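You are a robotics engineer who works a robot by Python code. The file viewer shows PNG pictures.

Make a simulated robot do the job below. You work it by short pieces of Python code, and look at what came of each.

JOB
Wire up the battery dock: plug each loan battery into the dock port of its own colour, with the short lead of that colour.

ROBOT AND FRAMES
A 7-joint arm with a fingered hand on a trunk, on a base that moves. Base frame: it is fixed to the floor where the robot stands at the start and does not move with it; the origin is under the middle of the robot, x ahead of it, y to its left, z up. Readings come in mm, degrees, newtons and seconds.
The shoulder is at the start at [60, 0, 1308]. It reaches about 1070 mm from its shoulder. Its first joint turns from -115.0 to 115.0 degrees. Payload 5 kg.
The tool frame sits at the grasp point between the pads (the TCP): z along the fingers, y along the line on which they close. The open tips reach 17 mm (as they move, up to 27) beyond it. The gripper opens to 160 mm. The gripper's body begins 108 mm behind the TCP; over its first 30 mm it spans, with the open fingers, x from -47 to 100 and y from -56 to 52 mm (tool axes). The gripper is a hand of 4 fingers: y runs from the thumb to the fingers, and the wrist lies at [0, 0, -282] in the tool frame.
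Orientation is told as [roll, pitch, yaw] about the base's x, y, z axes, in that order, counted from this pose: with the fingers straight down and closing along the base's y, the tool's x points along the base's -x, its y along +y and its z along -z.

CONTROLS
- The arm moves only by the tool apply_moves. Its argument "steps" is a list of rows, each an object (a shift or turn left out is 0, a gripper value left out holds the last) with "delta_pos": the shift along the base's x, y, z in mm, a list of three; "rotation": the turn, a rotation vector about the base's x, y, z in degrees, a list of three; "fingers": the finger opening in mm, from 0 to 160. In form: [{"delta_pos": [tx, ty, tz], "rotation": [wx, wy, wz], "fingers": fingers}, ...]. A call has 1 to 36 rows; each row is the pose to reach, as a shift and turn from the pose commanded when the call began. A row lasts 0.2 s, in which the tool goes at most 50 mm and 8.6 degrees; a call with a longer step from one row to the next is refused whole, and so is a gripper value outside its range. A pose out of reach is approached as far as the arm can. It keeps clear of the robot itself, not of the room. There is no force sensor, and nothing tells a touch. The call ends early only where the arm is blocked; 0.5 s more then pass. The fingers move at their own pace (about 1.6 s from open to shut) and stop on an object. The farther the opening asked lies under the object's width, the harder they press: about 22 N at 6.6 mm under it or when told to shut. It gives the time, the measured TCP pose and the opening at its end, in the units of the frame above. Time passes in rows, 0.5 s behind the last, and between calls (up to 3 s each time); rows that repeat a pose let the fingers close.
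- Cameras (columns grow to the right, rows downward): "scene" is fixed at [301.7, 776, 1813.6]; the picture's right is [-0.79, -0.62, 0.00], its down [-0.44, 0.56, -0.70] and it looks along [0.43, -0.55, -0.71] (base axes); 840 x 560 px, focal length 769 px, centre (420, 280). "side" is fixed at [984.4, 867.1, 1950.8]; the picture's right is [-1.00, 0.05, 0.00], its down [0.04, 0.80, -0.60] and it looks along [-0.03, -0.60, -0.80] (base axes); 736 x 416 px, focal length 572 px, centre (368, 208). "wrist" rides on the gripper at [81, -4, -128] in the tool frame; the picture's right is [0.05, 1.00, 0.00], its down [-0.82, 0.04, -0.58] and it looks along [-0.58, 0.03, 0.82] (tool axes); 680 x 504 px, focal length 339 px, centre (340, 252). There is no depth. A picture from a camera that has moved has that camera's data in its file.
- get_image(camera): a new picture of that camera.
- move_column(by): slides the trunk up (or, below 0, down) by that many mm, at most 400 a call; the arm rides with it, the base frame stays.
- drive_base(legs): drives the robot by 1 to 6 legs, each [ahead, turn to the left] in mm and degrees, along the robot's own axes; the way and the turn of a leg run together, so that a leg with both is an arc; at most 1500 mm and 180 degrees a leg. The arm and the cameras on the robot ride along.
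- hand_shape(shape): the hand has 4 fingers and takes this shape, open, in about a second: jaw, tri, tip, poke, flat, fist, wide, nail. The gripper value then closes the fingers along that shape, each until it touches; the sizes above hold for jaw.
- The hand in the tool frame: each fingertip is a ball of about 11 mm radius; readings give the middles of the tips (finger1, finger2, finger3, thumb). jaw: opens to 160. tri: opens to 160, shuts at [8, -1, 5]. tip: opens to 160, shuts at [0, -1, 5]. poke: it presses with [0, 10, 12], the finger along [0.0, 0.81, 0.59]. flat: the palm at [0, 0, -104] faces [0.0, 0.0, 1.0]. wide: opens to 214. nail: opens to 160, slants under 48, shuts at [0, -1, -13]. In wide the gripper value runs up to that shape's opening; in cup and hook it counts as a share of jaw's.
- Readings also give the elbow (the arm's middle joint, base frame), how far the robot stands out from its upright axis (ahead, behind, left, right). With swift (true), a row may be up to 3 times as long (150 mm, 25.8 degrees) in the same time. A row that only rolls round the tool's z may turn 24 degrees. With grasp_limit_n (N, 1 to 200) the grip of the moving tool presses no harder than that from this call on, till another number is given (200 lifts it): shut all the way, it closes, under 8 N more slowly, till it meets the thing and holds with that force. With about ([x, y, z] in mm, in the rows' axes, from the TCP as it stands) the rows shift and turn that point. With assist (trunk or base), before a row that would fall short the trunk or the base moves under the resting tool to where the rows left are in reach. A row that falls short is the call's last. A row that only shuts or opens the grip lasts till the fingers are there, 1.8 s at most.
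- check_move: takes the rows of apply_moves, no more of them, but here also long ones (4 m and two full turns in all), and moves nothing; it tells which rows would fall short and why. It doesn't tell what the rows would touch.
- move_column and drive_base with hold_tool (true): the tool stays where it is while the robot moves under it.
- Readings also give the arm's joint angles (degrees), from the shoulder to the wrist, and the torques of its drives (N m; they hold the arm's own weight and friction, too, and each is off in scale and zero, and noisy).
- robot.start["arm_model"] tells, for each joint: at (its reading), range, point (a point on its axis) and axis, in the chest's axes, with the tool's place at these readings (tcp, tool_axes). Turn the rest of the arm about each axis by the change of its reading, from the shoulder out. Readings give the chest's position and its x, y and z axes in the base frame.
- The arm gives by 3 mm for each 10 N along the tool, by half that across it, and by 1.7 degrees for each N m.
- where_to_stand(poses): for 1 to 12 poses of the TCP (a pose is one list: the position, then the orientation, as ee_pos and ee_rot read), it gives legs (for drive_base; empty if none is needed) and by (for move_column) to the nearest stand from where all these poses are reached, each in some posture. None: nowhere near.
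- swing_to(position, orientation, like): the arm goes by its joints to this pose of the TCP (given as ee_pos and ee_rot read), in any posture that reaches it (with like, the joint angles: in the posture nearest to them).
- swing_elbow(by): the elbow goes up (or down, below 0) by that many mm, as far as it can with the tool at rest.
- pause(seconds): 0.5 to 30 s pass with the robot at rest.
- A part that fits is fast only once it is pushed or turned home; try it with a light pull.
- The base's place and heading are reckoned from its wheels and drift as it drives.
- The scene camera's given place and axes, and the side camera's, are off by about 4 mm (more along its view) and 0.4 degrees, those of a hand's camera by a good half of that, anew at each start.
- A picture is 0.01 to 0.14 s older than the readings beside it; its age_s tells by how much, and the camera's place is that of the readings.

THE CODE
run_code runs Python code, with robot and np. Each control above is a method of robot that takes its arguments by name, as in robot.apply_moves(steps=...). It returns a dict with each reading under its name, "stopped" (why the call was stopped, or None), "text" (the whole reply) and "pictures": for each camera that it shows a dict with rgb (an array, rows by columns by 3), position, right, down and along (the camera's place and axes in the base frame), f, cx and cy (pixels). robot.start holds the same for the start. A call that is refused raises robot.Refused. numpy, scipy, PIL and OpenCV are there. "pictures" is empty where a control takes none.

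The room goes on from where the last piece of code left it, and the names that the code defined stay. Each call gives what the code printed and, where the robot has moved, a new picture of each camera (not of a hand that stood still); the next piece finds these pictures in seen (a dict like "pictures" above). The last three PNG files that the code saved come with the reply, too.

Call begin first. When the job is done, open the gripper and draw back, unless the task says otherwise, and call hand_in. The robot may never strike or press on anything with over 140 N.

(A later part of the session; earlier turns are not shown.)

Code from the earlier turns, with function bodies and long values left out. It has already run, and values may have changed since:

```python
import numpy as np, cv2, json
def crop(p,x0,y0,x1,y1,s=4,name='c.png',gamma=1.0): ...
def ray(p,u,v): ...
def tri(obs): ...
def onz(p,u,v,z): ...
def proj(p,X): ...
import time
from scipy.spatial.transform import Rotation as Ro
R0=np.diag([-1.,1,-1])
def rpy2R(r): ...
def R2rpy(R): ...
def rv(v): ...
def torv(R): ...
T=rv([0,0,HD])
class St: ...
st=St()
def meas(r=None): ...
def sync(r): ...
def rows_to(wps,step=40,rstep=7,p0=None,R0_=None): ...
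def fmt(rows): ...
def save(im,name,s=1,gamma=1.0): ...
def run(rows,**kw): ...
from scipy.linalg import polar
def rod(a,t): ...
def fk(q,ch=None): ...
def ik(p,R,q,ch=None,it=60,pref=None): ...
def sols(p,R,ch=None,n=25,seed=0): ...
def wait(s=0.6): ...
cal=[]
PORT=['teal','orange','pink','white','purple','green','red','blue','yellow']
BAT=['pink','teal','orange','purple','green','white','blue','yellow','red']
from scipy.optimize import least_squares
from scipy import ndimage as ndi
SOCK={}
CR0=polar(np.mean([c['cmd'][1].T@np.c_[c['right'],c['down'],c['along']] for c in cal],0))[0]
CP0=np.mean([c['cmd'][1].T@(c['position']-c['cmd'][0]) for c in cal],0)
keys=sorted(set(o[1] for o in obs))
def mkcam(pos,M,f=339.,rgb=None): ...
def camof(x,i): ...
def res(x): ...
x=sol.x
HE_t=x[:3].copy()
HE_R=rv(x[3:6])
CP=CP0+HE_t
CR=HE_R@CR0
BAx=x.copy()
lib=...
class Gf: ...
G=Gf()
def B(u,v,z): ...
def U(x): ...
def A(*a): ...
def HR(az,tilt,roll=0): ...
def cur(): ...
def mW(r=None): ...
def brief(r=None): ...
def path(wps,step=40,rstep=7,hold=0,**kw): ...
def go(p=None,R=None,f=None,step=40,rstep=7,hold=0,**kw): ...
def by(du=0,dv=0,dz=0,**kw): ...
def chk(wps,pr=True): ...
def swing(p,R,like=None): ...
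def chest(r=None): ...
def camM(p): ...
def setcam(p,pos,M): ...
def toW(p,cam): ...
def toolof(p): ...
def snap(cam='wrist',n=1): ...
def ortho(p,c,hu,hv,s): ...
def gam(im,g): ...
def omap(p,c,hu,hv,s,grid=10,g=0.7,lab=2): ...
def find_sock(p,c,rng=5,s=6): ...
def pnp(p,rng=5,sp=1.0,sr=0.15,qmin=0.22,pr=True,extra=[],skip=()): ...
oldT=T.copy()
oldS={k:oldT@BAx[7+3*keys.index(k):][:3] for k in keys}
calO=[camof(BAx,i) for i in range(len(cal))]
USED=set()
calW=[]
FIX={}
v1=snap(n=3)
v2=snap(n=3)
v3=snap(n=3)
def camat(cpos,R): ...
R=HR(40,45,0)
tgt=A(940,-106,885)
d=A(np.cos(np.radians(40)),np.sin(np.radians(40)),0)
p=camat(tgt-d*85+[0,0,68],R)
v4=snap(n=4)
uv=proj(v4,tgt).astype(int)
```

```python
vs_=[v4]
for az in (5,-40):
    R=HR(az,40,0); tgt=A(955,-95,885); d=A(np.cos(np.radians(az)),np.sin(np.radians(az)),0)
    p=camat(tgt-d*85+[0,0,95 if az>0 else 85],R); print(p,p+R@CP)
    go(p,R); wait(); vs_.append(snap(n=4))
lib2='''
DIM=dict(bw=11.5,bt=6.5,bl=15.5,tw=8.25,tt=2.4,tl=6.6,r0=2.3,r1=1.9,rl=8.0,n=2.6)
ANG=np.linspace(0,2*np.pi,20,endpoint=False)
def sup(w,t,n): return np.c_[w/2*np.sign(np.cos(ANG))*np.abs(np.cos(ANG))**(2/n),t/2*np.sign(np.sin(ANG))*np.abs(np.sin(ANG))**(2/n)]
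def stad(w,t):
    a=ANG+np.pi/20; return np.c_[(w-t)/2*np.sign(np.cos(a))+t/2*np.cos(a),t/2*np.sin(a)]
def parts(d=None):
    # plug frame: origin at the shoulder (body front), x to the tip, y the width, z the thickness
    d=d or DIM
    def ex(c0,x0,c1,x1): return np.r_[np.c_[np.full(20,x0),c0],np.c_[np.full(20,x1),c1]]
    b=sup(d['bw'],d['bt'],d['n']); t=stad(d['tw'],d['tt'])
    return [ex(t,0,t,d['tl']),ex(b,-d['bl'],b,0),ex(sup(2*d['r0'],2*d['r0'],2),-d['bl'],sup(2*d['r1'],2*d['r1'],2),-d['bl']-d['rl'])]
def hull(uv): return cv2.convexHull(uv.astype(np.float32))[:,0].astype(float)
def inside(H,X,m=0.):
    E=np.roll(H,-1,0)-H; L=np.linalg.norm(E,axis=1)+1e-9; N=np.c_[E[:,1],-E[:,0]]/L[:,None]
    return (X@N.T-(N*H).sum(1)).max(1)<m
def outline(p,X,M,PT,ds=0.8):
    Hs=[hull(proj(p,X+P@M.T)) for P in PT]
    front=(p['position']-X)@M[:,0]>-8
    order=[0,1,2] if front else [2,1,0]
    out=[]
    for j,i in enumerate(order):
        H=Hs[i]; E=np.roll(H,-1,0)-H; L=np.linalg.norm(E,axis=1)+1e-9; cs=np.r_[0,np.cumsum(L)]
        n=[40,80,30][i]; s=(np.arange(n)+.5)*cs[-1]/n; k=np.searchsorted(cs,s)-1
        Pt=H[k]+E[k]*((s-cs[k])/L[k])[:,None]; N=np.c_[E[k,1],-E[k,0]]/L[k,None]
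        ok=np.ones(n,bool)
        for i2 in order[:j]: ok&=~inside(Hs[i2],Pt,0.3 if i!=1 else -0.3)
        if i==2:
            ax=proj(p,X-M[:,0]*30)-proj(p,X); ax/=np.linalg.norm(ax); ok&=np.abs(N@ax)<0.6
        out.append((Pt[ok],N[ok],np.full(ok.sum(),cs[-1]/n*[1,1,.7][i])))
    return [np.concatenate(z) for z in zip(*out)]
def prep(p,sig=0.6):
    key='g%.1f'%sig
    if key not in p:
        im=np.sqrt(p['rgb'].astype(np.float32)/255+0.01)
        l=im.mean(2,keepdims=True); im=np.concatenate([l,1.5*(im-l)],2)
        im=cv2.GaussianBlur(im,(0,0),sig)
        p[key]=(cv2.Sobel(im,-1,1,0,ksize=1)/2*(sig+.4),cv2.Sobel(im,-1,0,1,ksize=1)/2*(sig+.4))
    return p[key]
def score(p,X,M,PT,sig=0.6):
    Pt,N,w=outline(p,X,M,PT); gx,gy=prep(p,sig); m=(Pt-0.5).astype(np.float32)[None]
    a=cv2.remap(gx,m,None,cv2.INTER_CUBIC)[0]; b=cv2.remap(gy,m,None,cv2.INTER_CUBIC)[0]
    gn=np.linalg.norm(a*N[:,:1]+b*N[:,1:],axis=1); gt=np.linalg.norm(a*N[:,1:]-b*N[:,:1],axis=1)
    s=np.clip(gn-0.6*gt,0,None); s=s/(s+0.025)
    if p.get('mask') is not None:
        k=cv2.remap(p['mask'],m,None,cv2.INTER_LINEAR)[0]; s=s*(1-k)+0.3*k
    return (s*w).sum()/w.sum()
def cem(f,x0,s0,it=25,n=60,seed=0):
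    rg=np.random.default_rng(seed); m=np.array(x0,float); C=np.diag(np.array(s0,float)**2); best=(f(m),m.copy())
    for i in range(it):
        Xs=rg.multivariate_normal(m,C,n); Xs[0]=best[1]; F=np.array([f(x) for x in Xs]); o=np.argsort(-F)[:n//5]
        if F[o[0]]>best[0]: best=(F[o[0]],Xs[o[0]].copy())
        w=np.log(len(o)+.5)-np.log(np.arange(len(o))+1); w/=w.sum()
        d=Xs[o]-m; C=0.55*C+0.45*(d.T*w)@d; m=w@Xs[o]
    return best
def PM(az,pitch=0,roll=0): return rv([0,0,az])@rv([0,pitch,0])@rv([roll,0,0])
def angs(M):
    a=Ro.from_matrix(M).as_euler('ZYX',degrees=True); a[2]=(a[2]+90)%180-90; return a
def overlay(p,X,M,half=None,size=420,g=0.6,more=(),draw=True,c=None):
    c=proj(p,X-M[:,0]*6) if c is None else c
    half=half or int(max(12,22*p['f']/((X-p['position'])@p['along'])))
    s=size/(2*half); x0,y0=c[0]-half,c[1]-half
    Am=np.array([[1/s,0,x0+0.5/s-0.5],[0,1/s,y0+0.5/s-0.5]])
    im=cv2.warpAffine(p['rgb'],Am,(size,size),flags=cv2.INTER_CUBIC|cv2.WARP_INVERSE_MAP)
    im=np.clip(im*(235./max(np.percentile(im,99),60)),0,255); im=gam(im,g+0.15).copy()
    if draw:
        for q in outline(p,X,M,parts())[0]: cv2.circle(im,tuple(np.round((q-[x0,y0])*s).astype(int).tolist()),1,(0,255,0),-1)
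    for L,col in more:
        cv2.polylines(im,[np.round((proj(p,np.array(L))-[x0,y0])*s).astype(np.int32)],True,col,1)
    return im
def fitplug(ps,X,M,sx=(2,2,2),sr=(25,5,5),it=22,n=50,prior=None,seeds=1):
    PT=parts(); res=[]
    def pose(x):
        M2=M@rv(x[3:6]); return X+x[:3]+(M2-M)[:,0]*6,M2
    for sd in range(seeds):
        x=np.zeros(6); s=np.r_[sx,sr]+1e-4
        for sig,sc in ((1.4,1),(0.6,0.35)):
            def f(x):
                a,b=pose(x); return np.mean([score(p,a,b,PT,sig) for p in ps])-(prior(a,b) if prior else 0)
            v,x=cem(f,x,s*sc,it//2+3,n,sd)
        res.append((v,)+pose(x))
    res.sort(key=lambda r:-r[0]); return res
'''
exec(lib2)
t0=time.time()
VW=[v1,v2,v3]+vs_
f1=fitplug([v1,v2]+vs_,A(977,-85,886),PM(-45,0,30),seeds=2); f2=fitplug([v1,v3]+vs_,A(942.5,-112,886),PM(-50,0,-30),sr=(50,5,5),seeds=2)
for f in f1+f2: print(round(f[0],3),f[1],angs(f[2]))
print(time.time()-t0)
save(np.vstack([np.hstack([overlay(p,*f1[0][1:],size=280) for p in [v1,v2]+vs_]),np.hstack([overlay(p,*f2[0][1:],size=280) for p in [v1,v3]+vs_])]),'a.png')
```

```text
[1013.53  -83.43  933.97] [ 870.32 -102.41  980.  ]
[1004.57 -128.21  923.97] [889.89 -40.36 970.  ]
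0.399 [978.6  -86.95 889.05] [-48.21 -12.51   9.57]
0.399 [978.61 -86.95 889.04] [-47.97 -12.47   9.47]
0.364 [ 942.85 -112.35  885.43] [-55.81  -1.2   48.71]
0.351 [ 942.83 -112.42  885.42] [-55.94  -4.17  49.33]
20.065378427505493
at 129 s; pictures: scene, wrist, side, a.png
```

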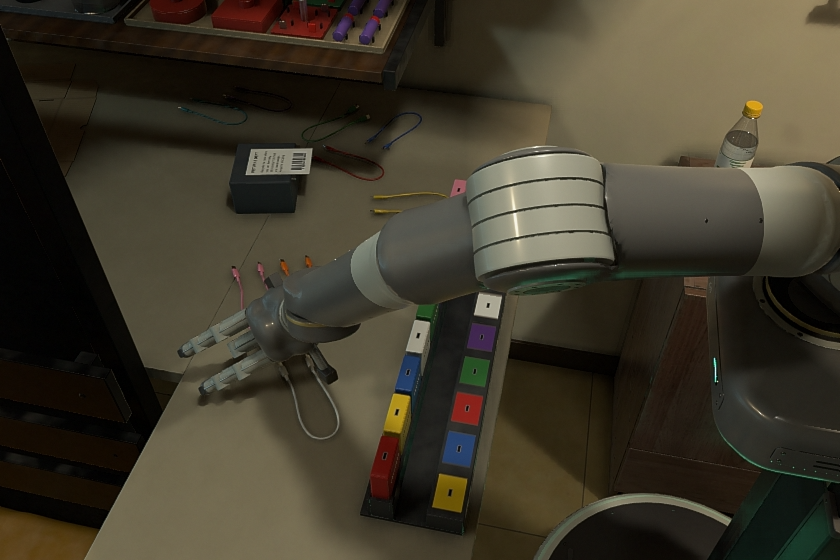

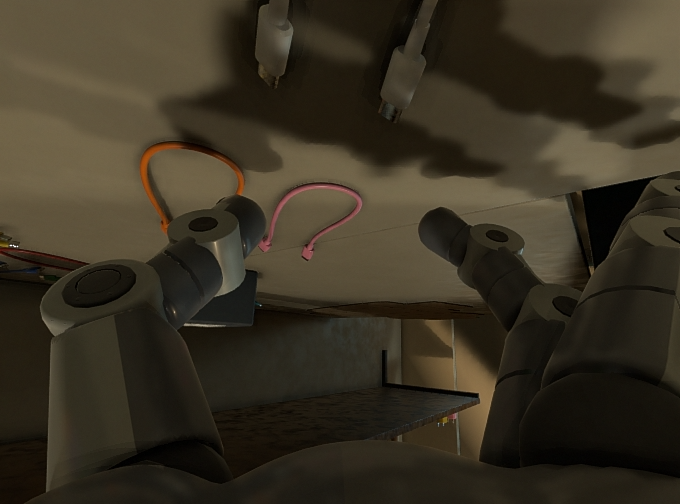

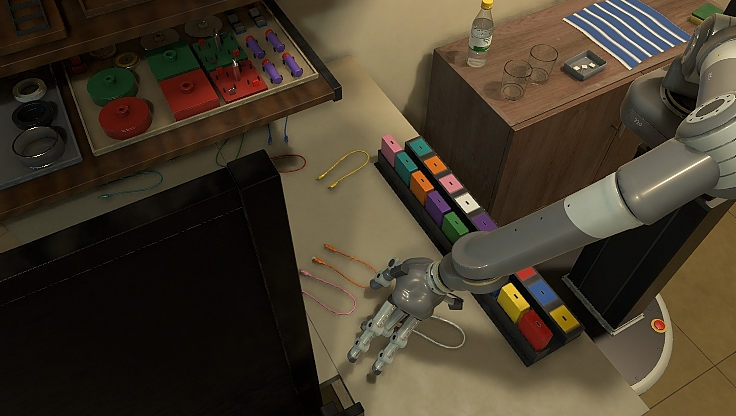

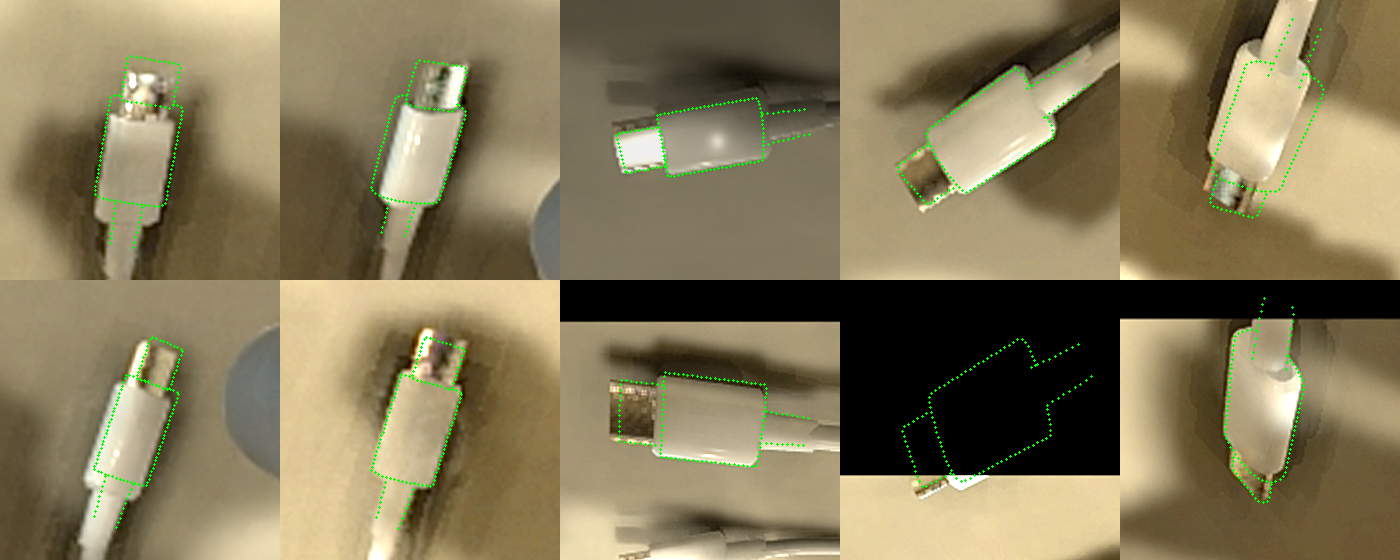

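```python
t0=time.time()
sets=[[ [v1,v2]+vs_, f1[0][1].copy(), PM(-48,-10,25)],[ [v1,v3,vs_[0],vs_[2]], f2[0][1].copy(), f2[0][2]]]
offs=[[np.zeros(3) for p in s[0]] for s in sets]
DK=['bw','bt','bl','tw','tt','tl','r0','r1','n']
for rep in range(4):
    PT=parts(); sig=1.2 if rep==0 else 0.6
    for s,of in zip(sets,offs):
        for i,p in enumerate(s[0]):
            f=lambda x: score(p,s[1]+of[i]+x[0]*p['right']+x[1]*p['down'],s[2],PT,sig)
            v,x=cem(f,[0,0],[1.5,1.5] if rep<2 else [.4,.4],6,30); of[i]+=x[0]*p['right']+x[1]*p['down']
        def f(x):
            M2=s[2]@rv(x); return np.mean([score(p,s[1]+o+(M2-s[2])[:,0]*6,M2,PT,sig) for p,o in zip(s[0],of)])
        v,x=cem(f,[0,0,0],[10,3,3],6,30); M2=s[2]@rv(x); s[1]=s[1]+(M2-s[2])[:,0]*6; s[2]=M2
    def f(x):
        d=dict(DIM); d.update(zip(DK,x)); d['n']=max(d['n'],2); PT=parts(d)
        return np.mean([score(p,s[1]+o,s[2],PT,sig) for s,of in zip(sets,offs) for p,o in zip(s[0],of)])
    v,x=cem(f,[DIM[k] for k in DK],[.3,.3,.3,.2,.2,.2,.1,.1,.3],8,30); DIM.update(zip(DK,x))
    print(v,{k:round(float(a),2) for k,a in DIM.items()},[angs(s[2]) for s in sets])
for s,of in zip(sets,offs): print(s[1]+np.mean(of,0),np.array(of))
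print(time.time()-t0)
save(np.vstack([np.hstack([overlay(p,s[1]+o,s[2],size=280) for p,o in zip(s[0],of)]+[np.zeros((280,280,3),np.uint8)]*(5-len(of))) for s,of in zip(sets,offs)]),'a.png')
```

```text
0.6044439145571664 {'bw': 10.96, 'bt': 6.23, 'bl': 16.01, 'tw': 8.53, 'tt': 2.22, 'tl': 7.22, 'r0': 2.47, 'r1': 2.11, 'rl': 8.0, 'n': 2.79} [array([-48.53, -14.09,  41.94]), array([-56.44,   0.25,  44.67])]
0.6163491106221962 {'bw': 10.86, 'bt': 6.0, 'bl': 15.99, 'tw': 8.32, 'tt': 2.27, 'tl': 7.31, 'r0': 2.51, 'r1': 2.17, 'rl': 8.0, 'n': 2.99} [array([-47.64, -12.73,  38.28]), array([-55.73,   0.36,  45.95])]
0.6224195569786987 {'bw': 10.9, 'bt': 5.86, 'bl': 16.04, 'tw': 8.23, 'tt': 2.42, 'tl': 7.31, 'r0': 2.54, 'r1': 2.19, 'rl': 8.0, 'n': 3.15} [array([-47.64, -12.73,  38.28]), array([-55.68,   0.59,  45.16])]
0.623659514295835 {'bw': 10.87, 'bt': 5.77, 'bl': 16.08, 'tw': 8.19, 'tt': 2.43, 'tl': 7.27, 'r0': 2.53, 'r1': 2.24, 'rl': 8.0, 'n': 3.12} [array([-48.05, -13.38,  37.79]), array([-55.68,   0.59,  45.16])]
[977.71 -86.71 888.85] [[-1.88  2.11  0.25]
 [-1.03 -0.14  0.28]
 [-0.09 -0.22 -1.22]
 [ 0.02 -0.16 -0.01]
 [-1.21 -0.65 -2.04]]
[ 942.95 -112.11  885.24] [[-0.37  2.03  0.11]
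 [ 0.26 -0.32 -0.04]
 [ 0.67 -0.68  0.32]
 [-0.2  -0.08 -0.4 ]]
23.116587162017822
at 129 s; pictures: a.png
```

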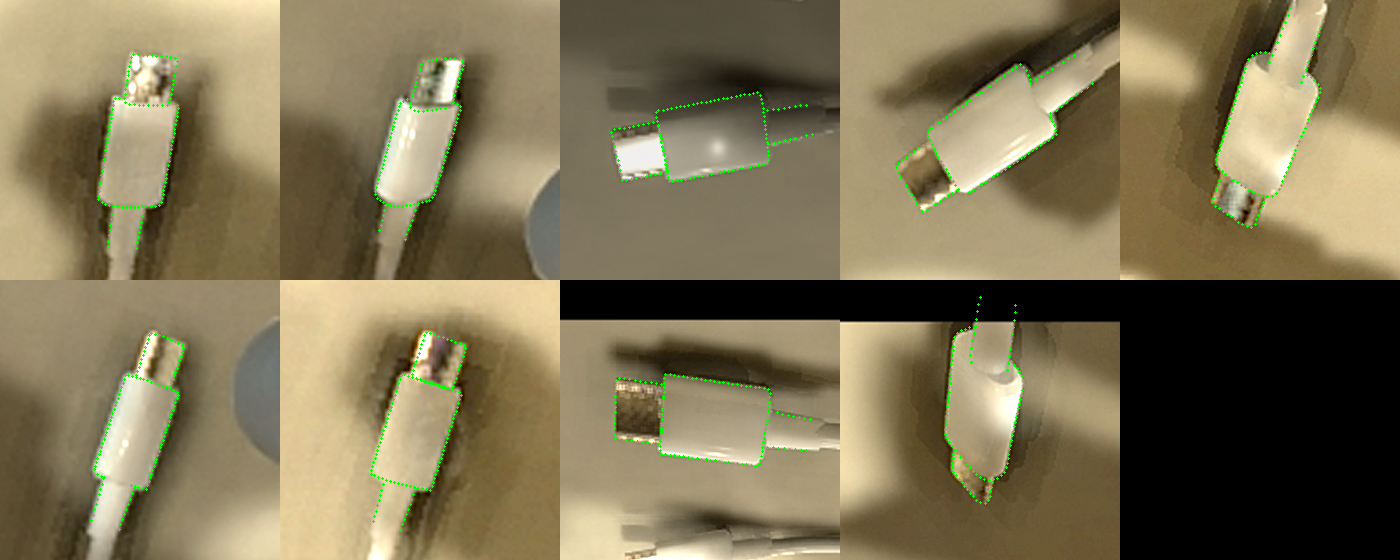

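```python
DIM.update(bw=10.9,bt=5.8,bl=16.0,tw=8.25,tt=2.4,tl=7.3,r0=2.5,r1=2.2,n=3.1)
ZT=880.5
PC=A(0,-0.5,5.3)
X2=A(942.95,-112.1,885.2);M2=sets[1][2]
R=HR(-55.7,28,0)
c=X2-M2[:,0]*11; c[2]=ZT+11.7
p=c-R@PC; print(p)
go(cur()[0]+[0,0,15],f=24)
go(p+[0,0,30],R,24); wait(); print(st.r['fingertips'],st.r['finger_gap'])
go(p+[0,0,8],step=10); wait(); brief(); a=snap(n=2)
f=fitplug([a],X2,M2,sx=(2,2,.1),sr=(3,2,2))[0]; print(f[0],f[1],angs(f[2]))
save(overlay(a,*f[1:],half=90,size=720),'a.png')
```

```text
[ 935.76 -100.68  896.88]
[[29.6, 124.5, -14.6], [0.1, 22.9, 5.7], [-30.2, 125.4, -15.0], [0.2, -25.4, 3.4]] 24.5
t 132.6 at [ 935.7 -100.5  905.7] err [-0.   0.1  0.8] rerr [-0.2 -0.2  0.1] gap 24.5 q [-32  62 -29  97 -11  19 -15] elb [ 627.   91. 1462.] 
0.5652933541721898 [ 942.85 -112.22  885.23] [-56.01  -0.17  44.76]
at 133 s; pictures: scene, wrist, side, a.png
```

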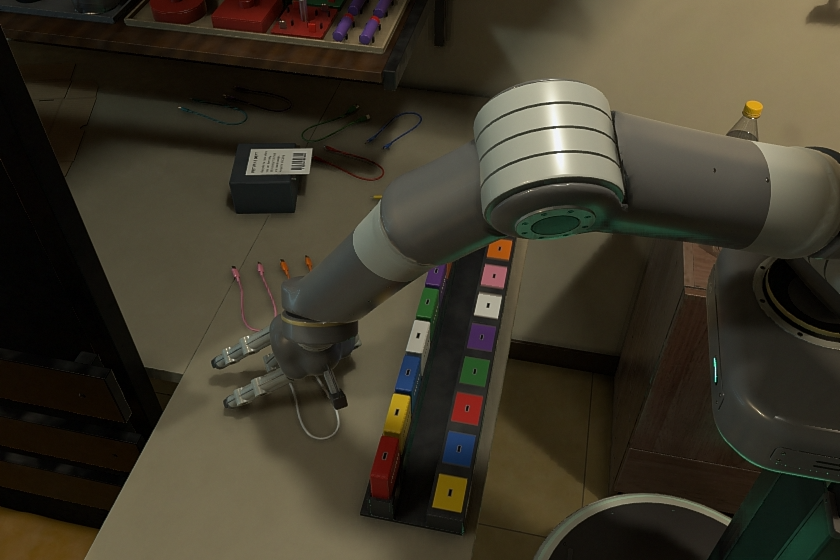

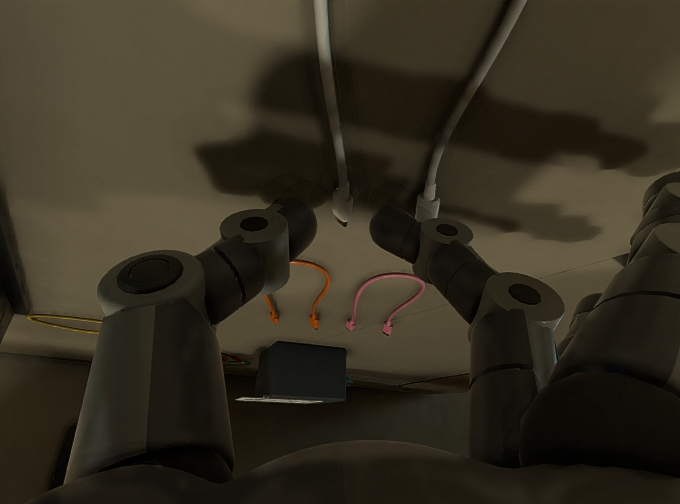

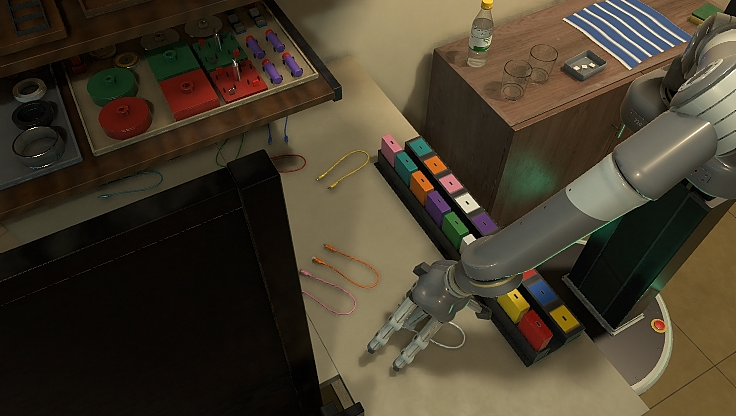

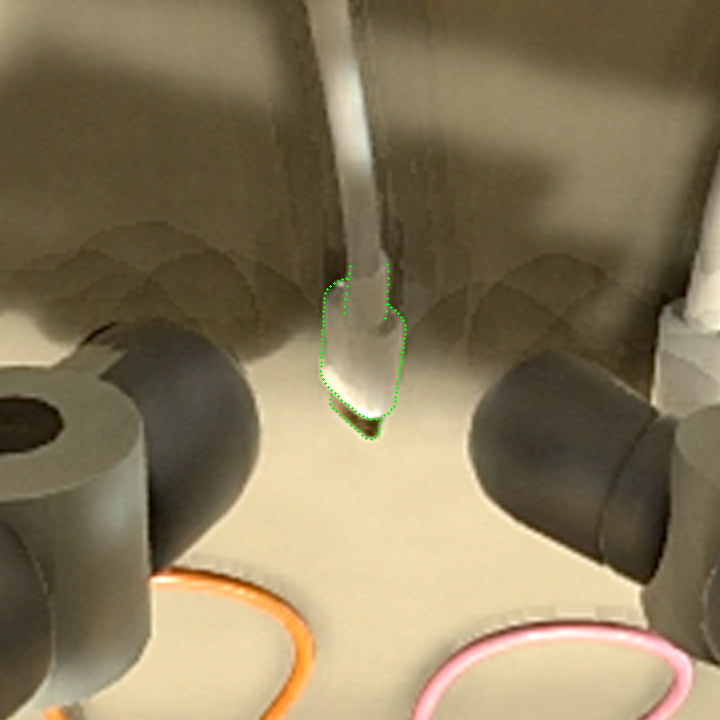

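```python
def camz_from(p,X,M):
    f=cem(lambda x: score(p,X+x[0]*p['right']+x[1]*p['down'],M,parts(),0.6),[0,0],[1.2,1.2],8,30); return f[1]
for dz in (4,2,1,0,-1,-2):
    go(p+[0,0,dz],step=5); wait(0.5); a=snap()
    q=dict(a); setcam(q,cur()[0]+cur()[1]@CP,cur()[1]@CR)
    print(dz,camz_from(q,X2,M2),mW()[0][2].round(1),np.array(st.r['fingertips']).ravel(),st.r['joint torques'][1:4])
```

```text
4 [-0.63  0.37] 901.2 [ 29.6 124.5 -14.6   0.1  22.9   5.7 -30.2 125.4 -15.    0.2 -25.4   3.4] [-29.92, -6.8, -5.05]
2 [-0.49 -0.91] 900.8 [ 29.6 124.5 -14.6   0.1  22.9   5.7 -30.2 125.4 -15.    0.2 -25.4   3.4] [-28.61, -6.04, -4.66]
1 [-0.34 -1.52] 900.6 [ 29.6 124.5 -14.6   0.1  22.9   5.7 -30.2 125.4 -15.    0.2 -25.4   3.4] [-27.72, -5.23, -4.66]
0 [-0.1  -2.45] 900.4 [ 29.6 124.5 -14.6   0.1  22.9   5.7 -30.2 125.4 -15.    0.  -23.8   3.9] [-26.55, -4.65, -4.4]
-1 [-0.06 -3.35] 900.5 [ 29.6 124.5 -14.6   0.1  22.9   5.7 -30.2 125.4 -15.    0.  -23.8   3.9] [-25.48, -3.87, -3.77]
-2 [-1.14 -3.87] 899.6 [ 29.6 124.5 -14.6   0.1  22.9   5.7 -30.2 125.4 -15.    0.1 -24.9   4.4] [-24.61, -3.77, -3.92]
at 139 s; pictures: scene, wrist, side
```

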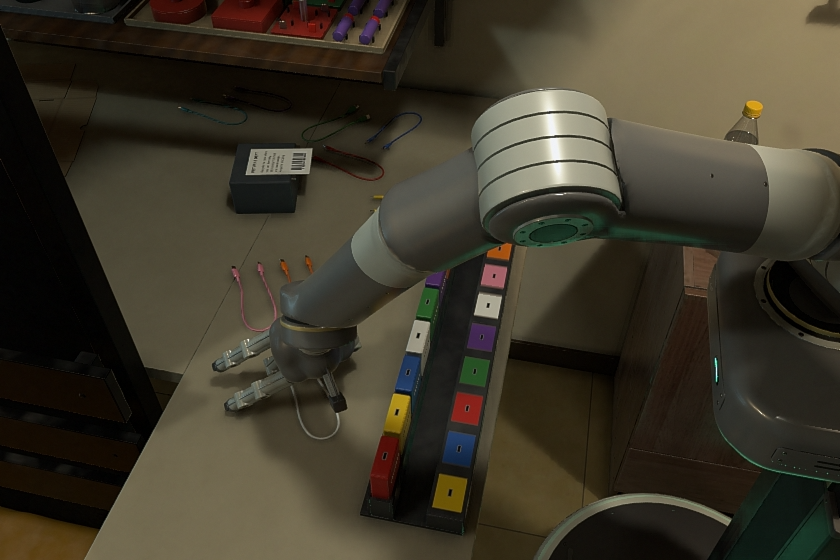

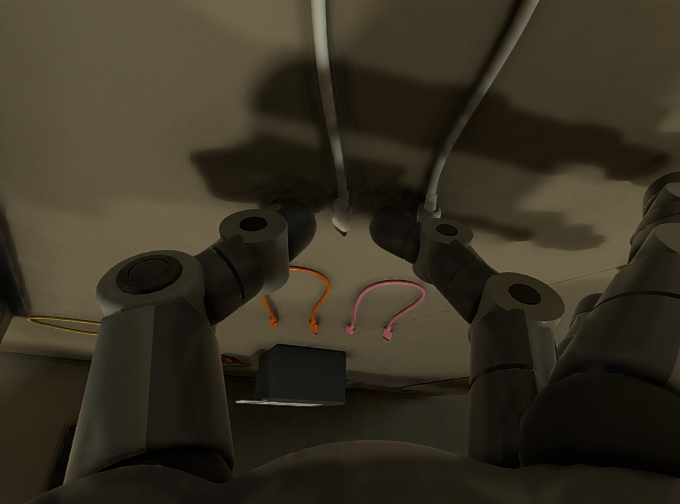

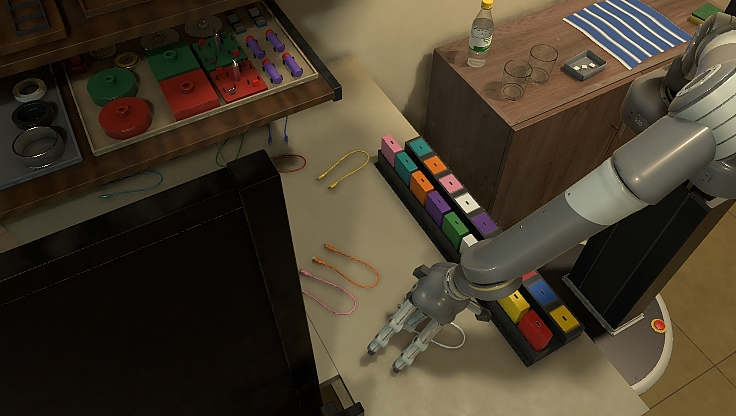

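```python
go(p+[0,0,3],step=5); wait(0.5); a=snap(n=3)
def tipview(a,half=60,size=660,g=0.55):
    e,E=toolof(a); return overlay(a,e+E@A(0,0,10),np.eye(3),half=half,size=size,g=g,draw=False,c=proj(a,e+E@A(0,0,10)))
go(f=0,grasp_limit_n=6,hold=2); wait(1); brief(); print(st.r['fingertips']); b=snap(n=3)
save(np.hstack([tipview(a),tipview(b)]),'a.png')
```

```text
t 142.8 at [936.8 -99.1 900.6] err [1.  1.6 0.7] rerr [ 0.1 -0.5  0.3] gap 0.0 q [-31  62 -29  97 -11  18 -14] elb [ 628.   92. 1460.] 
[[30.2, 106.5, -2.5], [0.7, 7.3, 6.8], [-29.6, 103.1, 0.1], [-0.1, -9.2, 4.1]]
at 143 s; pictures: scene, wrist, side, a.png
```

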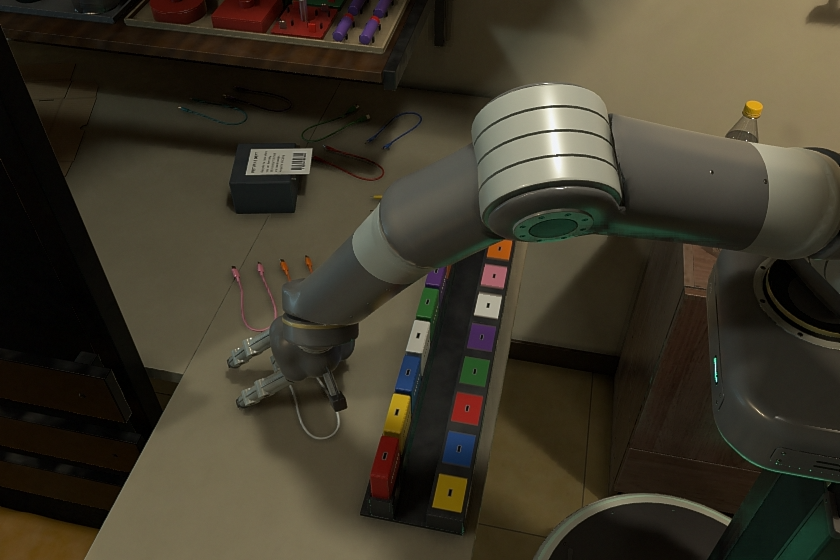

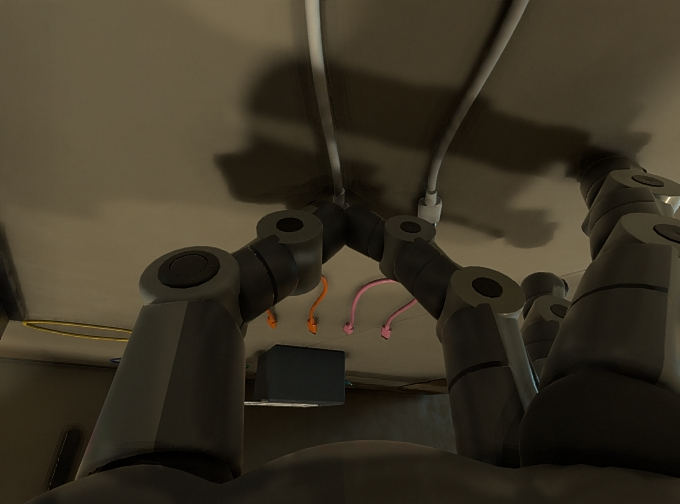

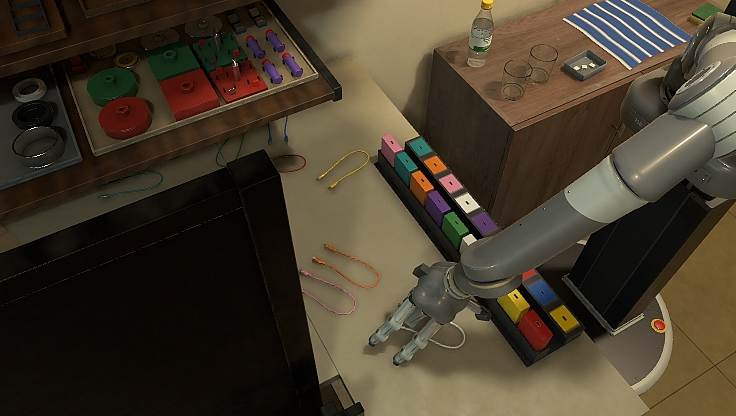

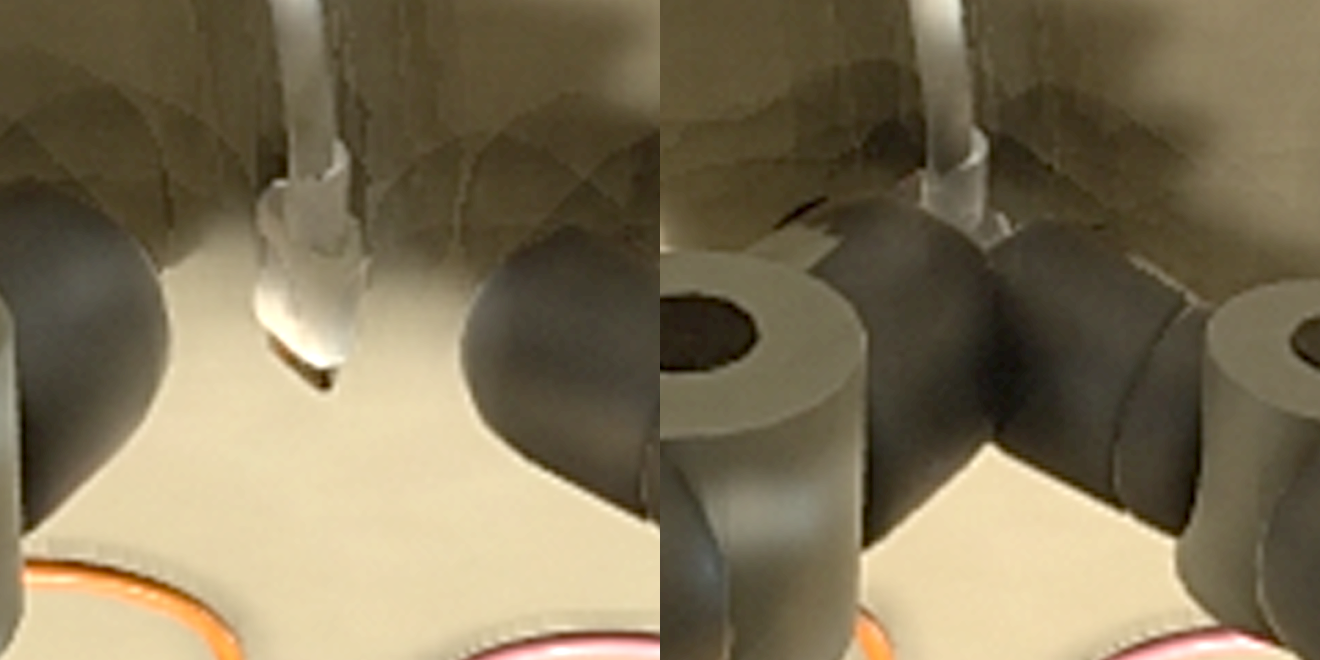

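```python
go(f=24,hold=2); by(dz=60)
st.r=robot.hand_shape(shape='nail'); go(f=22)
R=HR(-55.7,0,0)
c=X2-M2[:,0]*9; c[2]=ZT+25
chk([(c+[0,0,30],R),(c,R)])
go(c+[0,0,30],R); go(c); wait(); brief(); print(st.r['fingertips']); a=snap(n=2)
f=fitplug([a],X2,M2,sx=(2,2,.1),sr=(20,4,2),seeds=2)[0]; print(f[0],f[1],angs(f[2]))
save(overlay(a,*f[1:],half=70,size=560),'a.png')
```

```text
every row is in reach
t 152.1 at [ 938.2 -105.2  904.4] err [ 0.3 -0.5 -1.1] rerr [-0.1  0.1  0.1] gap 23.1 q [  1  59  -2  83  -9  44 -50] elb [ 664.  -87. 1475.] 
[[29.8, 124.3, -15.5], [-0.4, 21.9, -11.9], [-30.7, 125.5, -14.8], [-0.3, -24.0, -14.7]]
0.7245692561113729 [ 941.84 -113.53  885.53] [-56.18  -2.46  43.41]
at 152 s; pictures: scene, wrist, side, a.png
```

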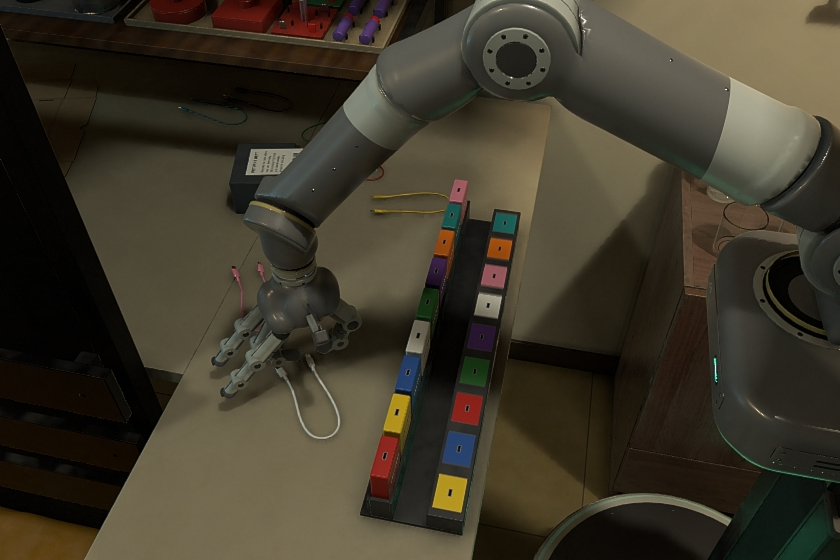

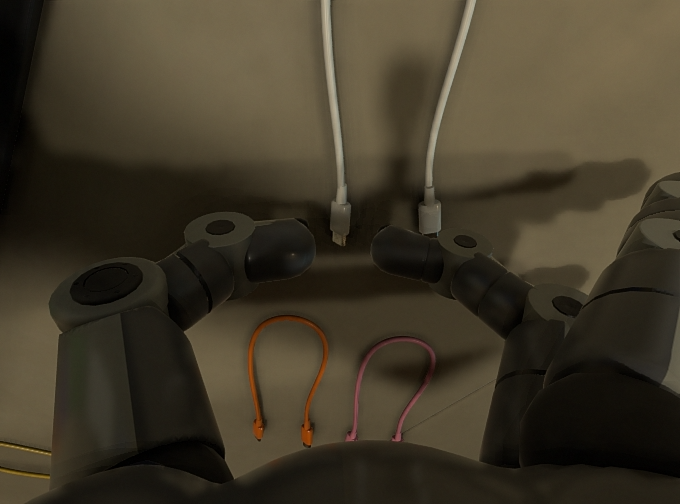

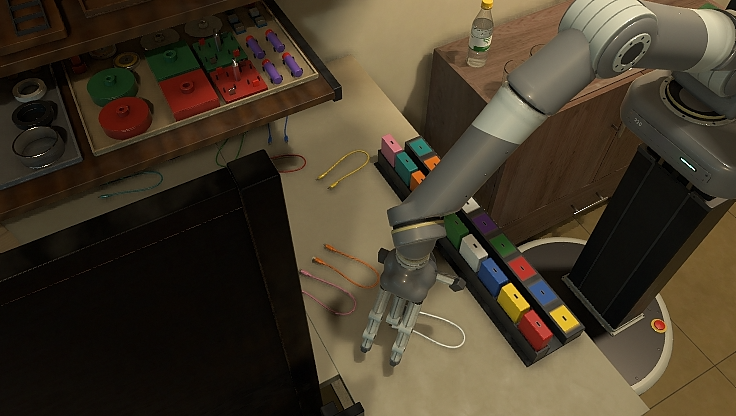

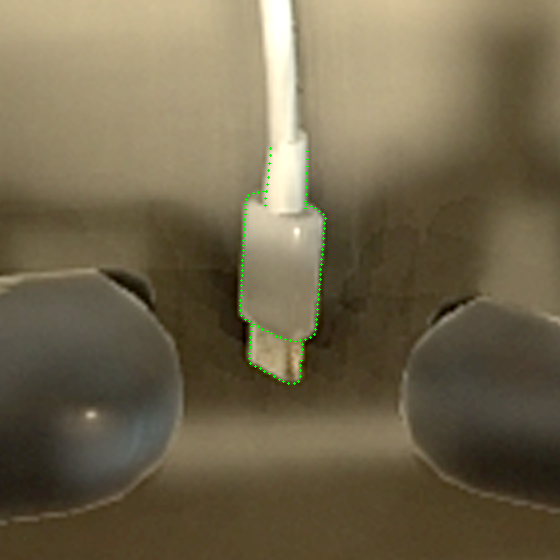

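```python
c=A(942.5,-112.7,0)-M2[:,0]*9
for z in (888,885,883,882,881,880):
    c[2]=z; go(c,step=8); wait(0.5); print(z,mW()[0].round(1),st.r['joint torques'][1:4],np.array(st.r['fingertips'])[[1,3]].ravel())
    if mW()[0][2]-z>2: break
a=snap(n=2)
go(f=0,grasp_limit_n=5,hold=2); wait(1); brief(); print(st.r['fingertips']); b=snap(n=2)
by(dz=25,step=8); wait(); brief(); print(st.r['fingertips']); b2=snap(n=2)
save(np.hstack([tipview(x,size=460) for x in (a,b,b2)]),'a.png')
```

```text
888 [ 937.6 -103.6  888.3] [-33.69, -0.37, -7.71] [ -0.4  21.9 -11.9  -0.3 -24.  -14.7]
885 [ 938.  -104.6  885.2] [-33.63, -0.06, -7.53] [ -0.4  21.9 -11.9  -0.3 -24.  -14.7]
883 [ 936.4 -106.   882.7] [-33.65, -0.16, -7.64] [ -0.4  21.9 -11.9  -0.3 -24.  -14.7]
882 [ 937.5 -103.8  881.9] [-33.59, -0.36, -7.51] [ -0.4  21.9 -11.9  -0.3 -24.  -14.7]
881 [ 937.4 -103.9  880.4] [-33.83, 0.1, -7.52] [ -0.4  21.9 -11.9  -0.3 -24.  -14.7]
880 [ 937.7 -105.6  879.2] [-33.52, -0.27, -7.62] [ -0.4  21.9 -11.9  -0.3 -24.  -14.7]
t 161.7 at [ 939.6 -103.6  883.1] err [2.1 1.6 3.1] rerr [ 0.6 -1.3  0.1] gap 3.3 q [  2  61  -1  82  -8  40 -50] elb [ 673.  -92. 1458.] 
[[29.7, 110.6, -3.2], [0.3, 9.8, -12.9], [-29.6, 108.9, -2.4], [-0.1, -16.0, -14.3]]
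t 163.7 at [ 937.5 -104.9  905.5] err [0.1 0.4 0.5] rerr [-0.1 -0.1  0.1] gap 2.5 q [  1  59  -2  83  -9  44 -50] elb [ 667.  -88. 1474.] 
[[30.0, 101.5, 2.1], [-0.1, 9.1, -11.9], [-30.2, 101.4, 1.9], [-0.1, -16.0, -14.3]]
at 164 s; pictures: scene, wrist, side, a.png
```

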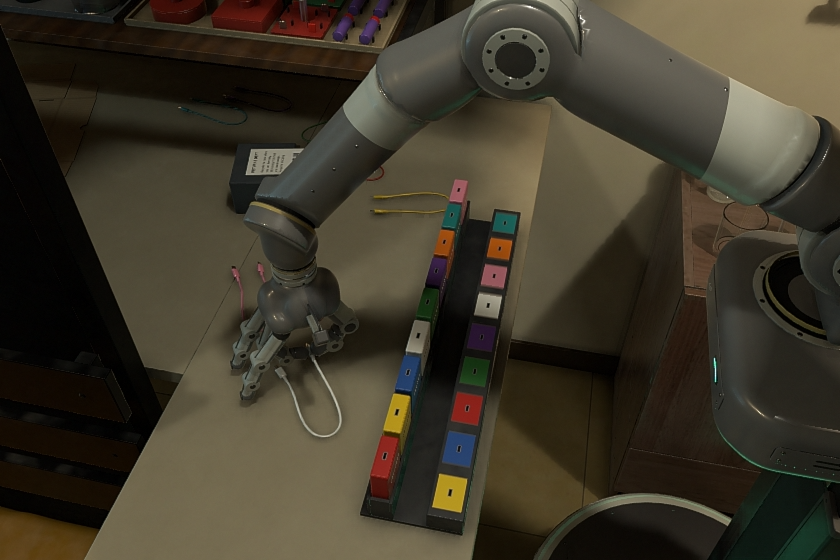

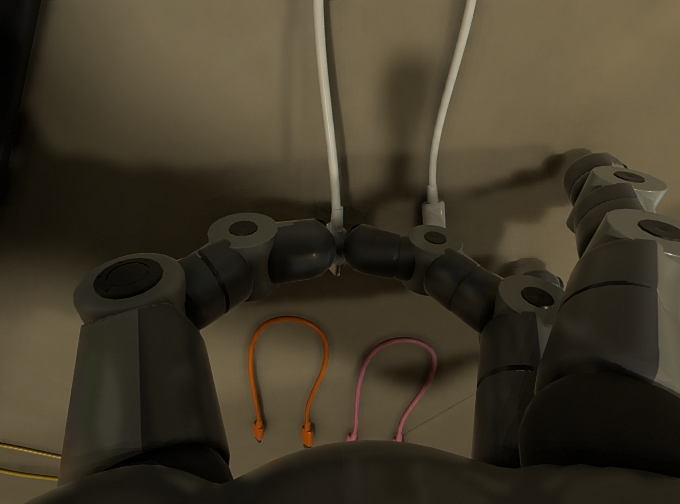

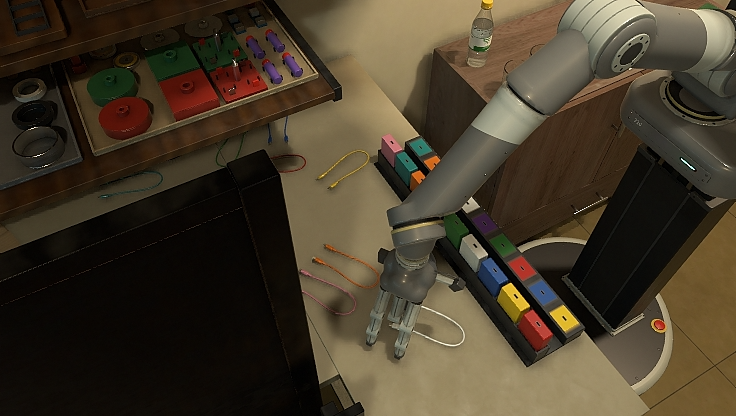

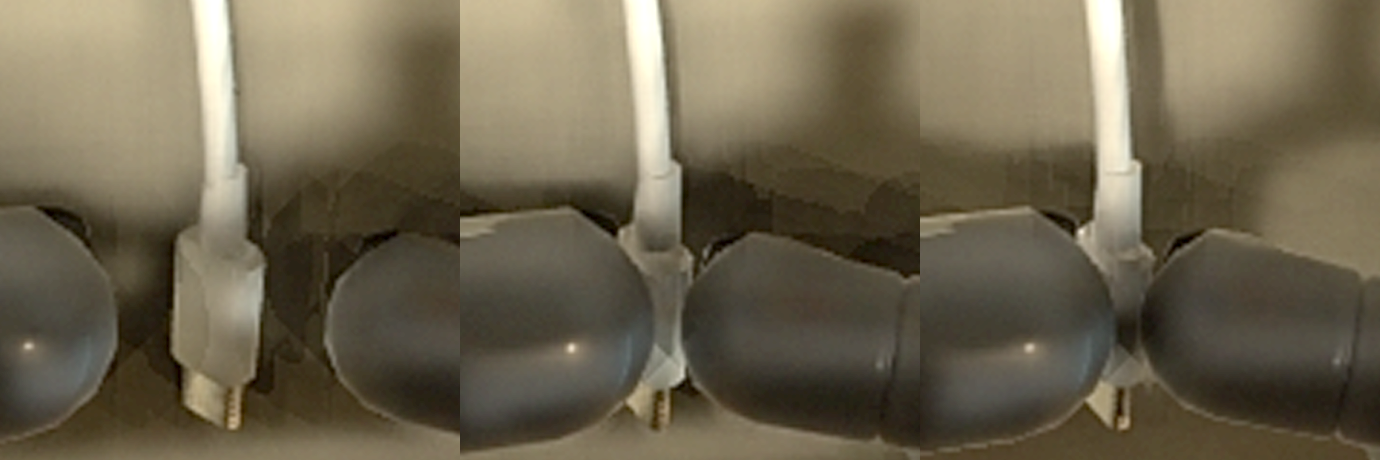

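```python
ZT=878.4
by(dz=70,step=8); wait(); s1=snap('scene'); d1=snap('side'); brief()
go([900,-90,1080],step=12); wait(1); s2=snap('scene'); d2=snap('side'); b=snap(n=2); brief()
save(np.hstack([gam(s['rgb'][220:480,220:440],0.7) for s in (s1,s2)]),'a.png',3)
save(np.hstack([gam(s['rgb'][220:400,330:530],0.7) for s in (d1,d2)]),'b.png',3)
```

```text
t 166.6 at [ 939.6 -105.   976.5] err [2.1 0.3 1.5] rerr [-0.1 -0.1  0.1] gap 2.5 q [  1  52  -2  85 -11  50 -51] elb [ 638.  -86. 1520.] 
t 170.1 at [ 898.6  -91.7 1078.9] err [-1.4 -1.7 -1.1] rerr [-0.1 -0.1  0.1] gap 2.4 q [ -1  37  -2  94 -13  56 -52] elb [ 575.  -78. 1592.]
at 171 s; pictures: scene, wrist, side, a.png, b.png
```

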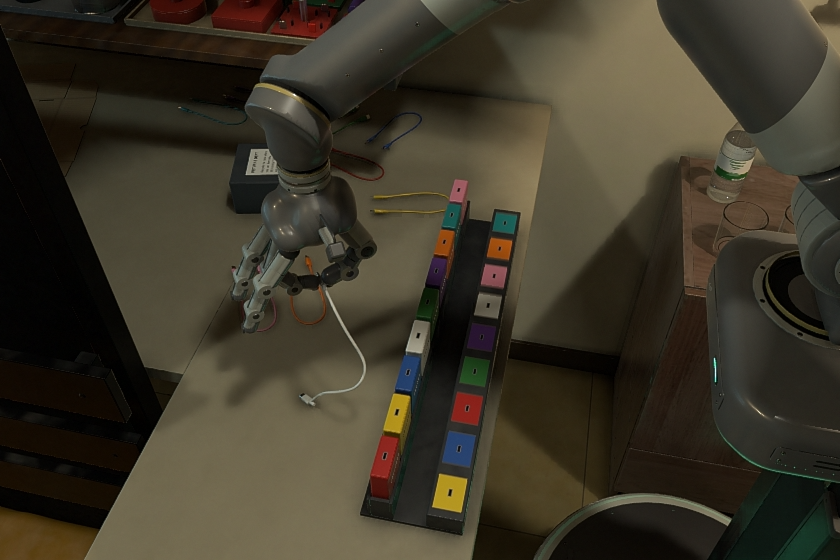

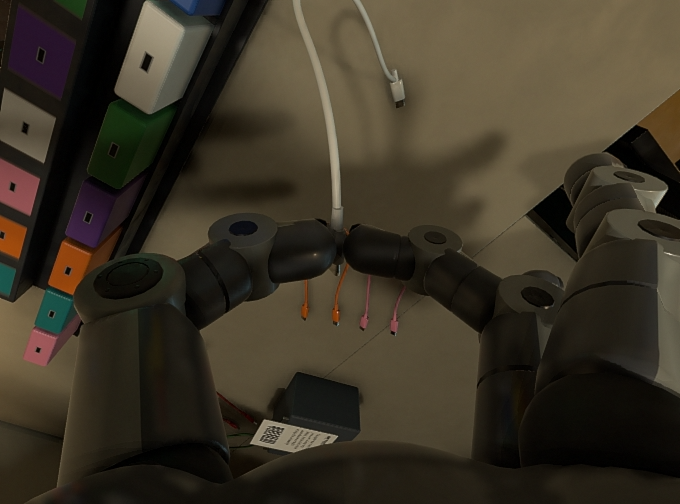

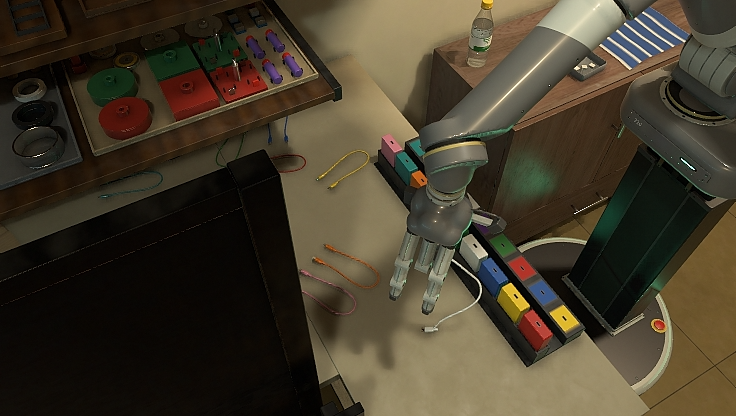

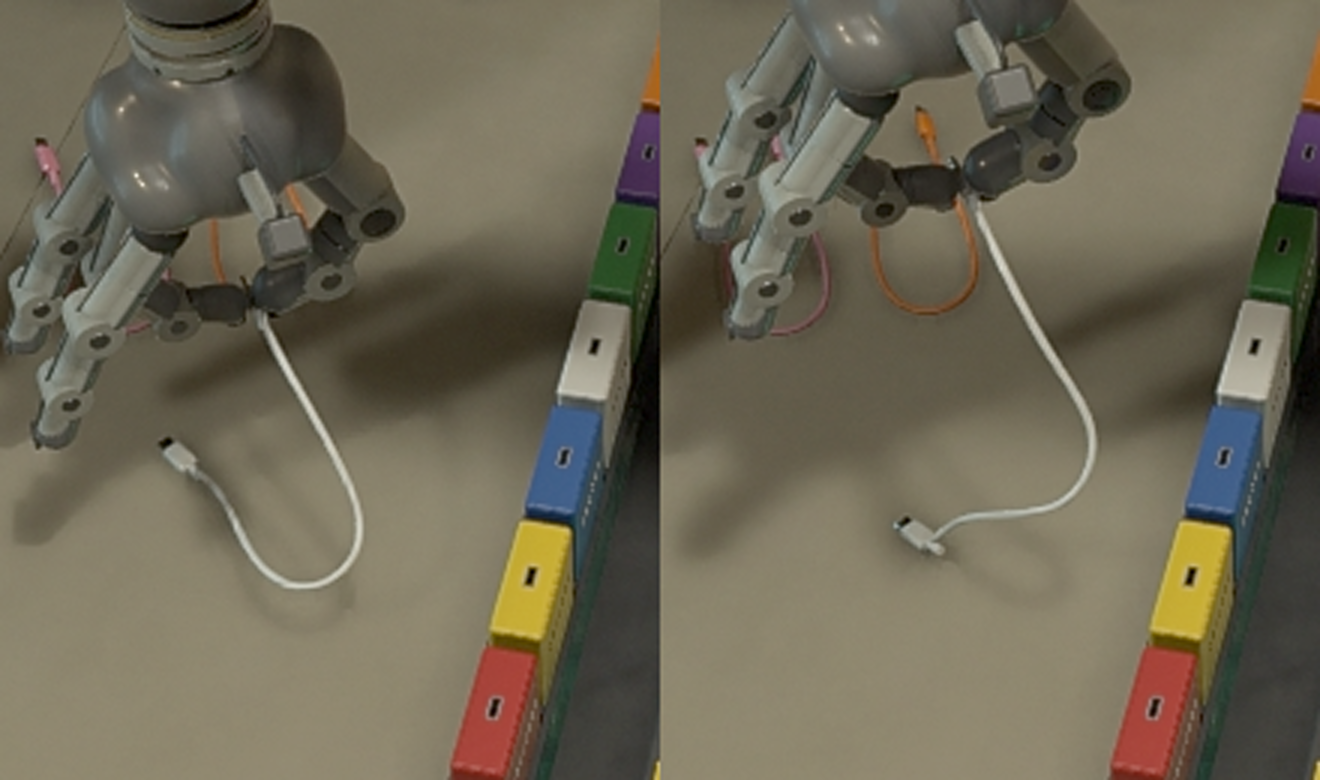

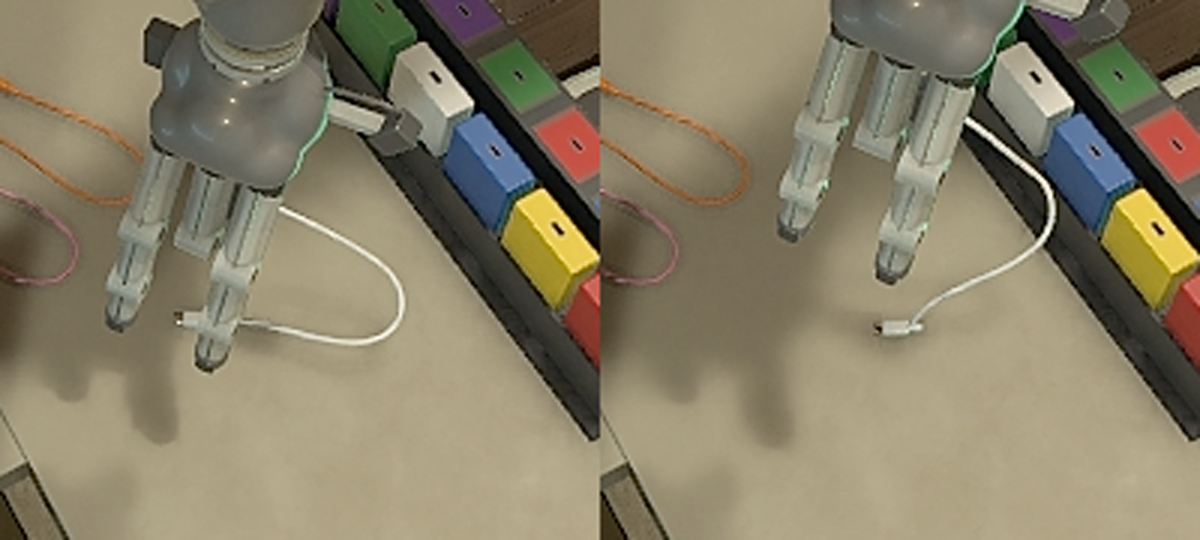

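```python
go([880,-60,1170],step=12); wait(2); s1=snap('scene'); d1=snap('side'); brief(); b=snap(n=2)
crop(s1,260,180,480,480,3,'a.png',0.7);crop(d1,380,200,560,380,4,'b.png',0.7)
```

```text
t 175.2 at [ 881.9  -59.2 1169.3] err [ 1.9  0.8 -0.7] rerr [-0.1 -0.1  0.1] gap 2.4 q [ -4  28  -2  95 -17  67 -52] elb [ 527.  -67. 1631.]
at 175 s; pictures: scene, wrist, side, a.png, b.png
```

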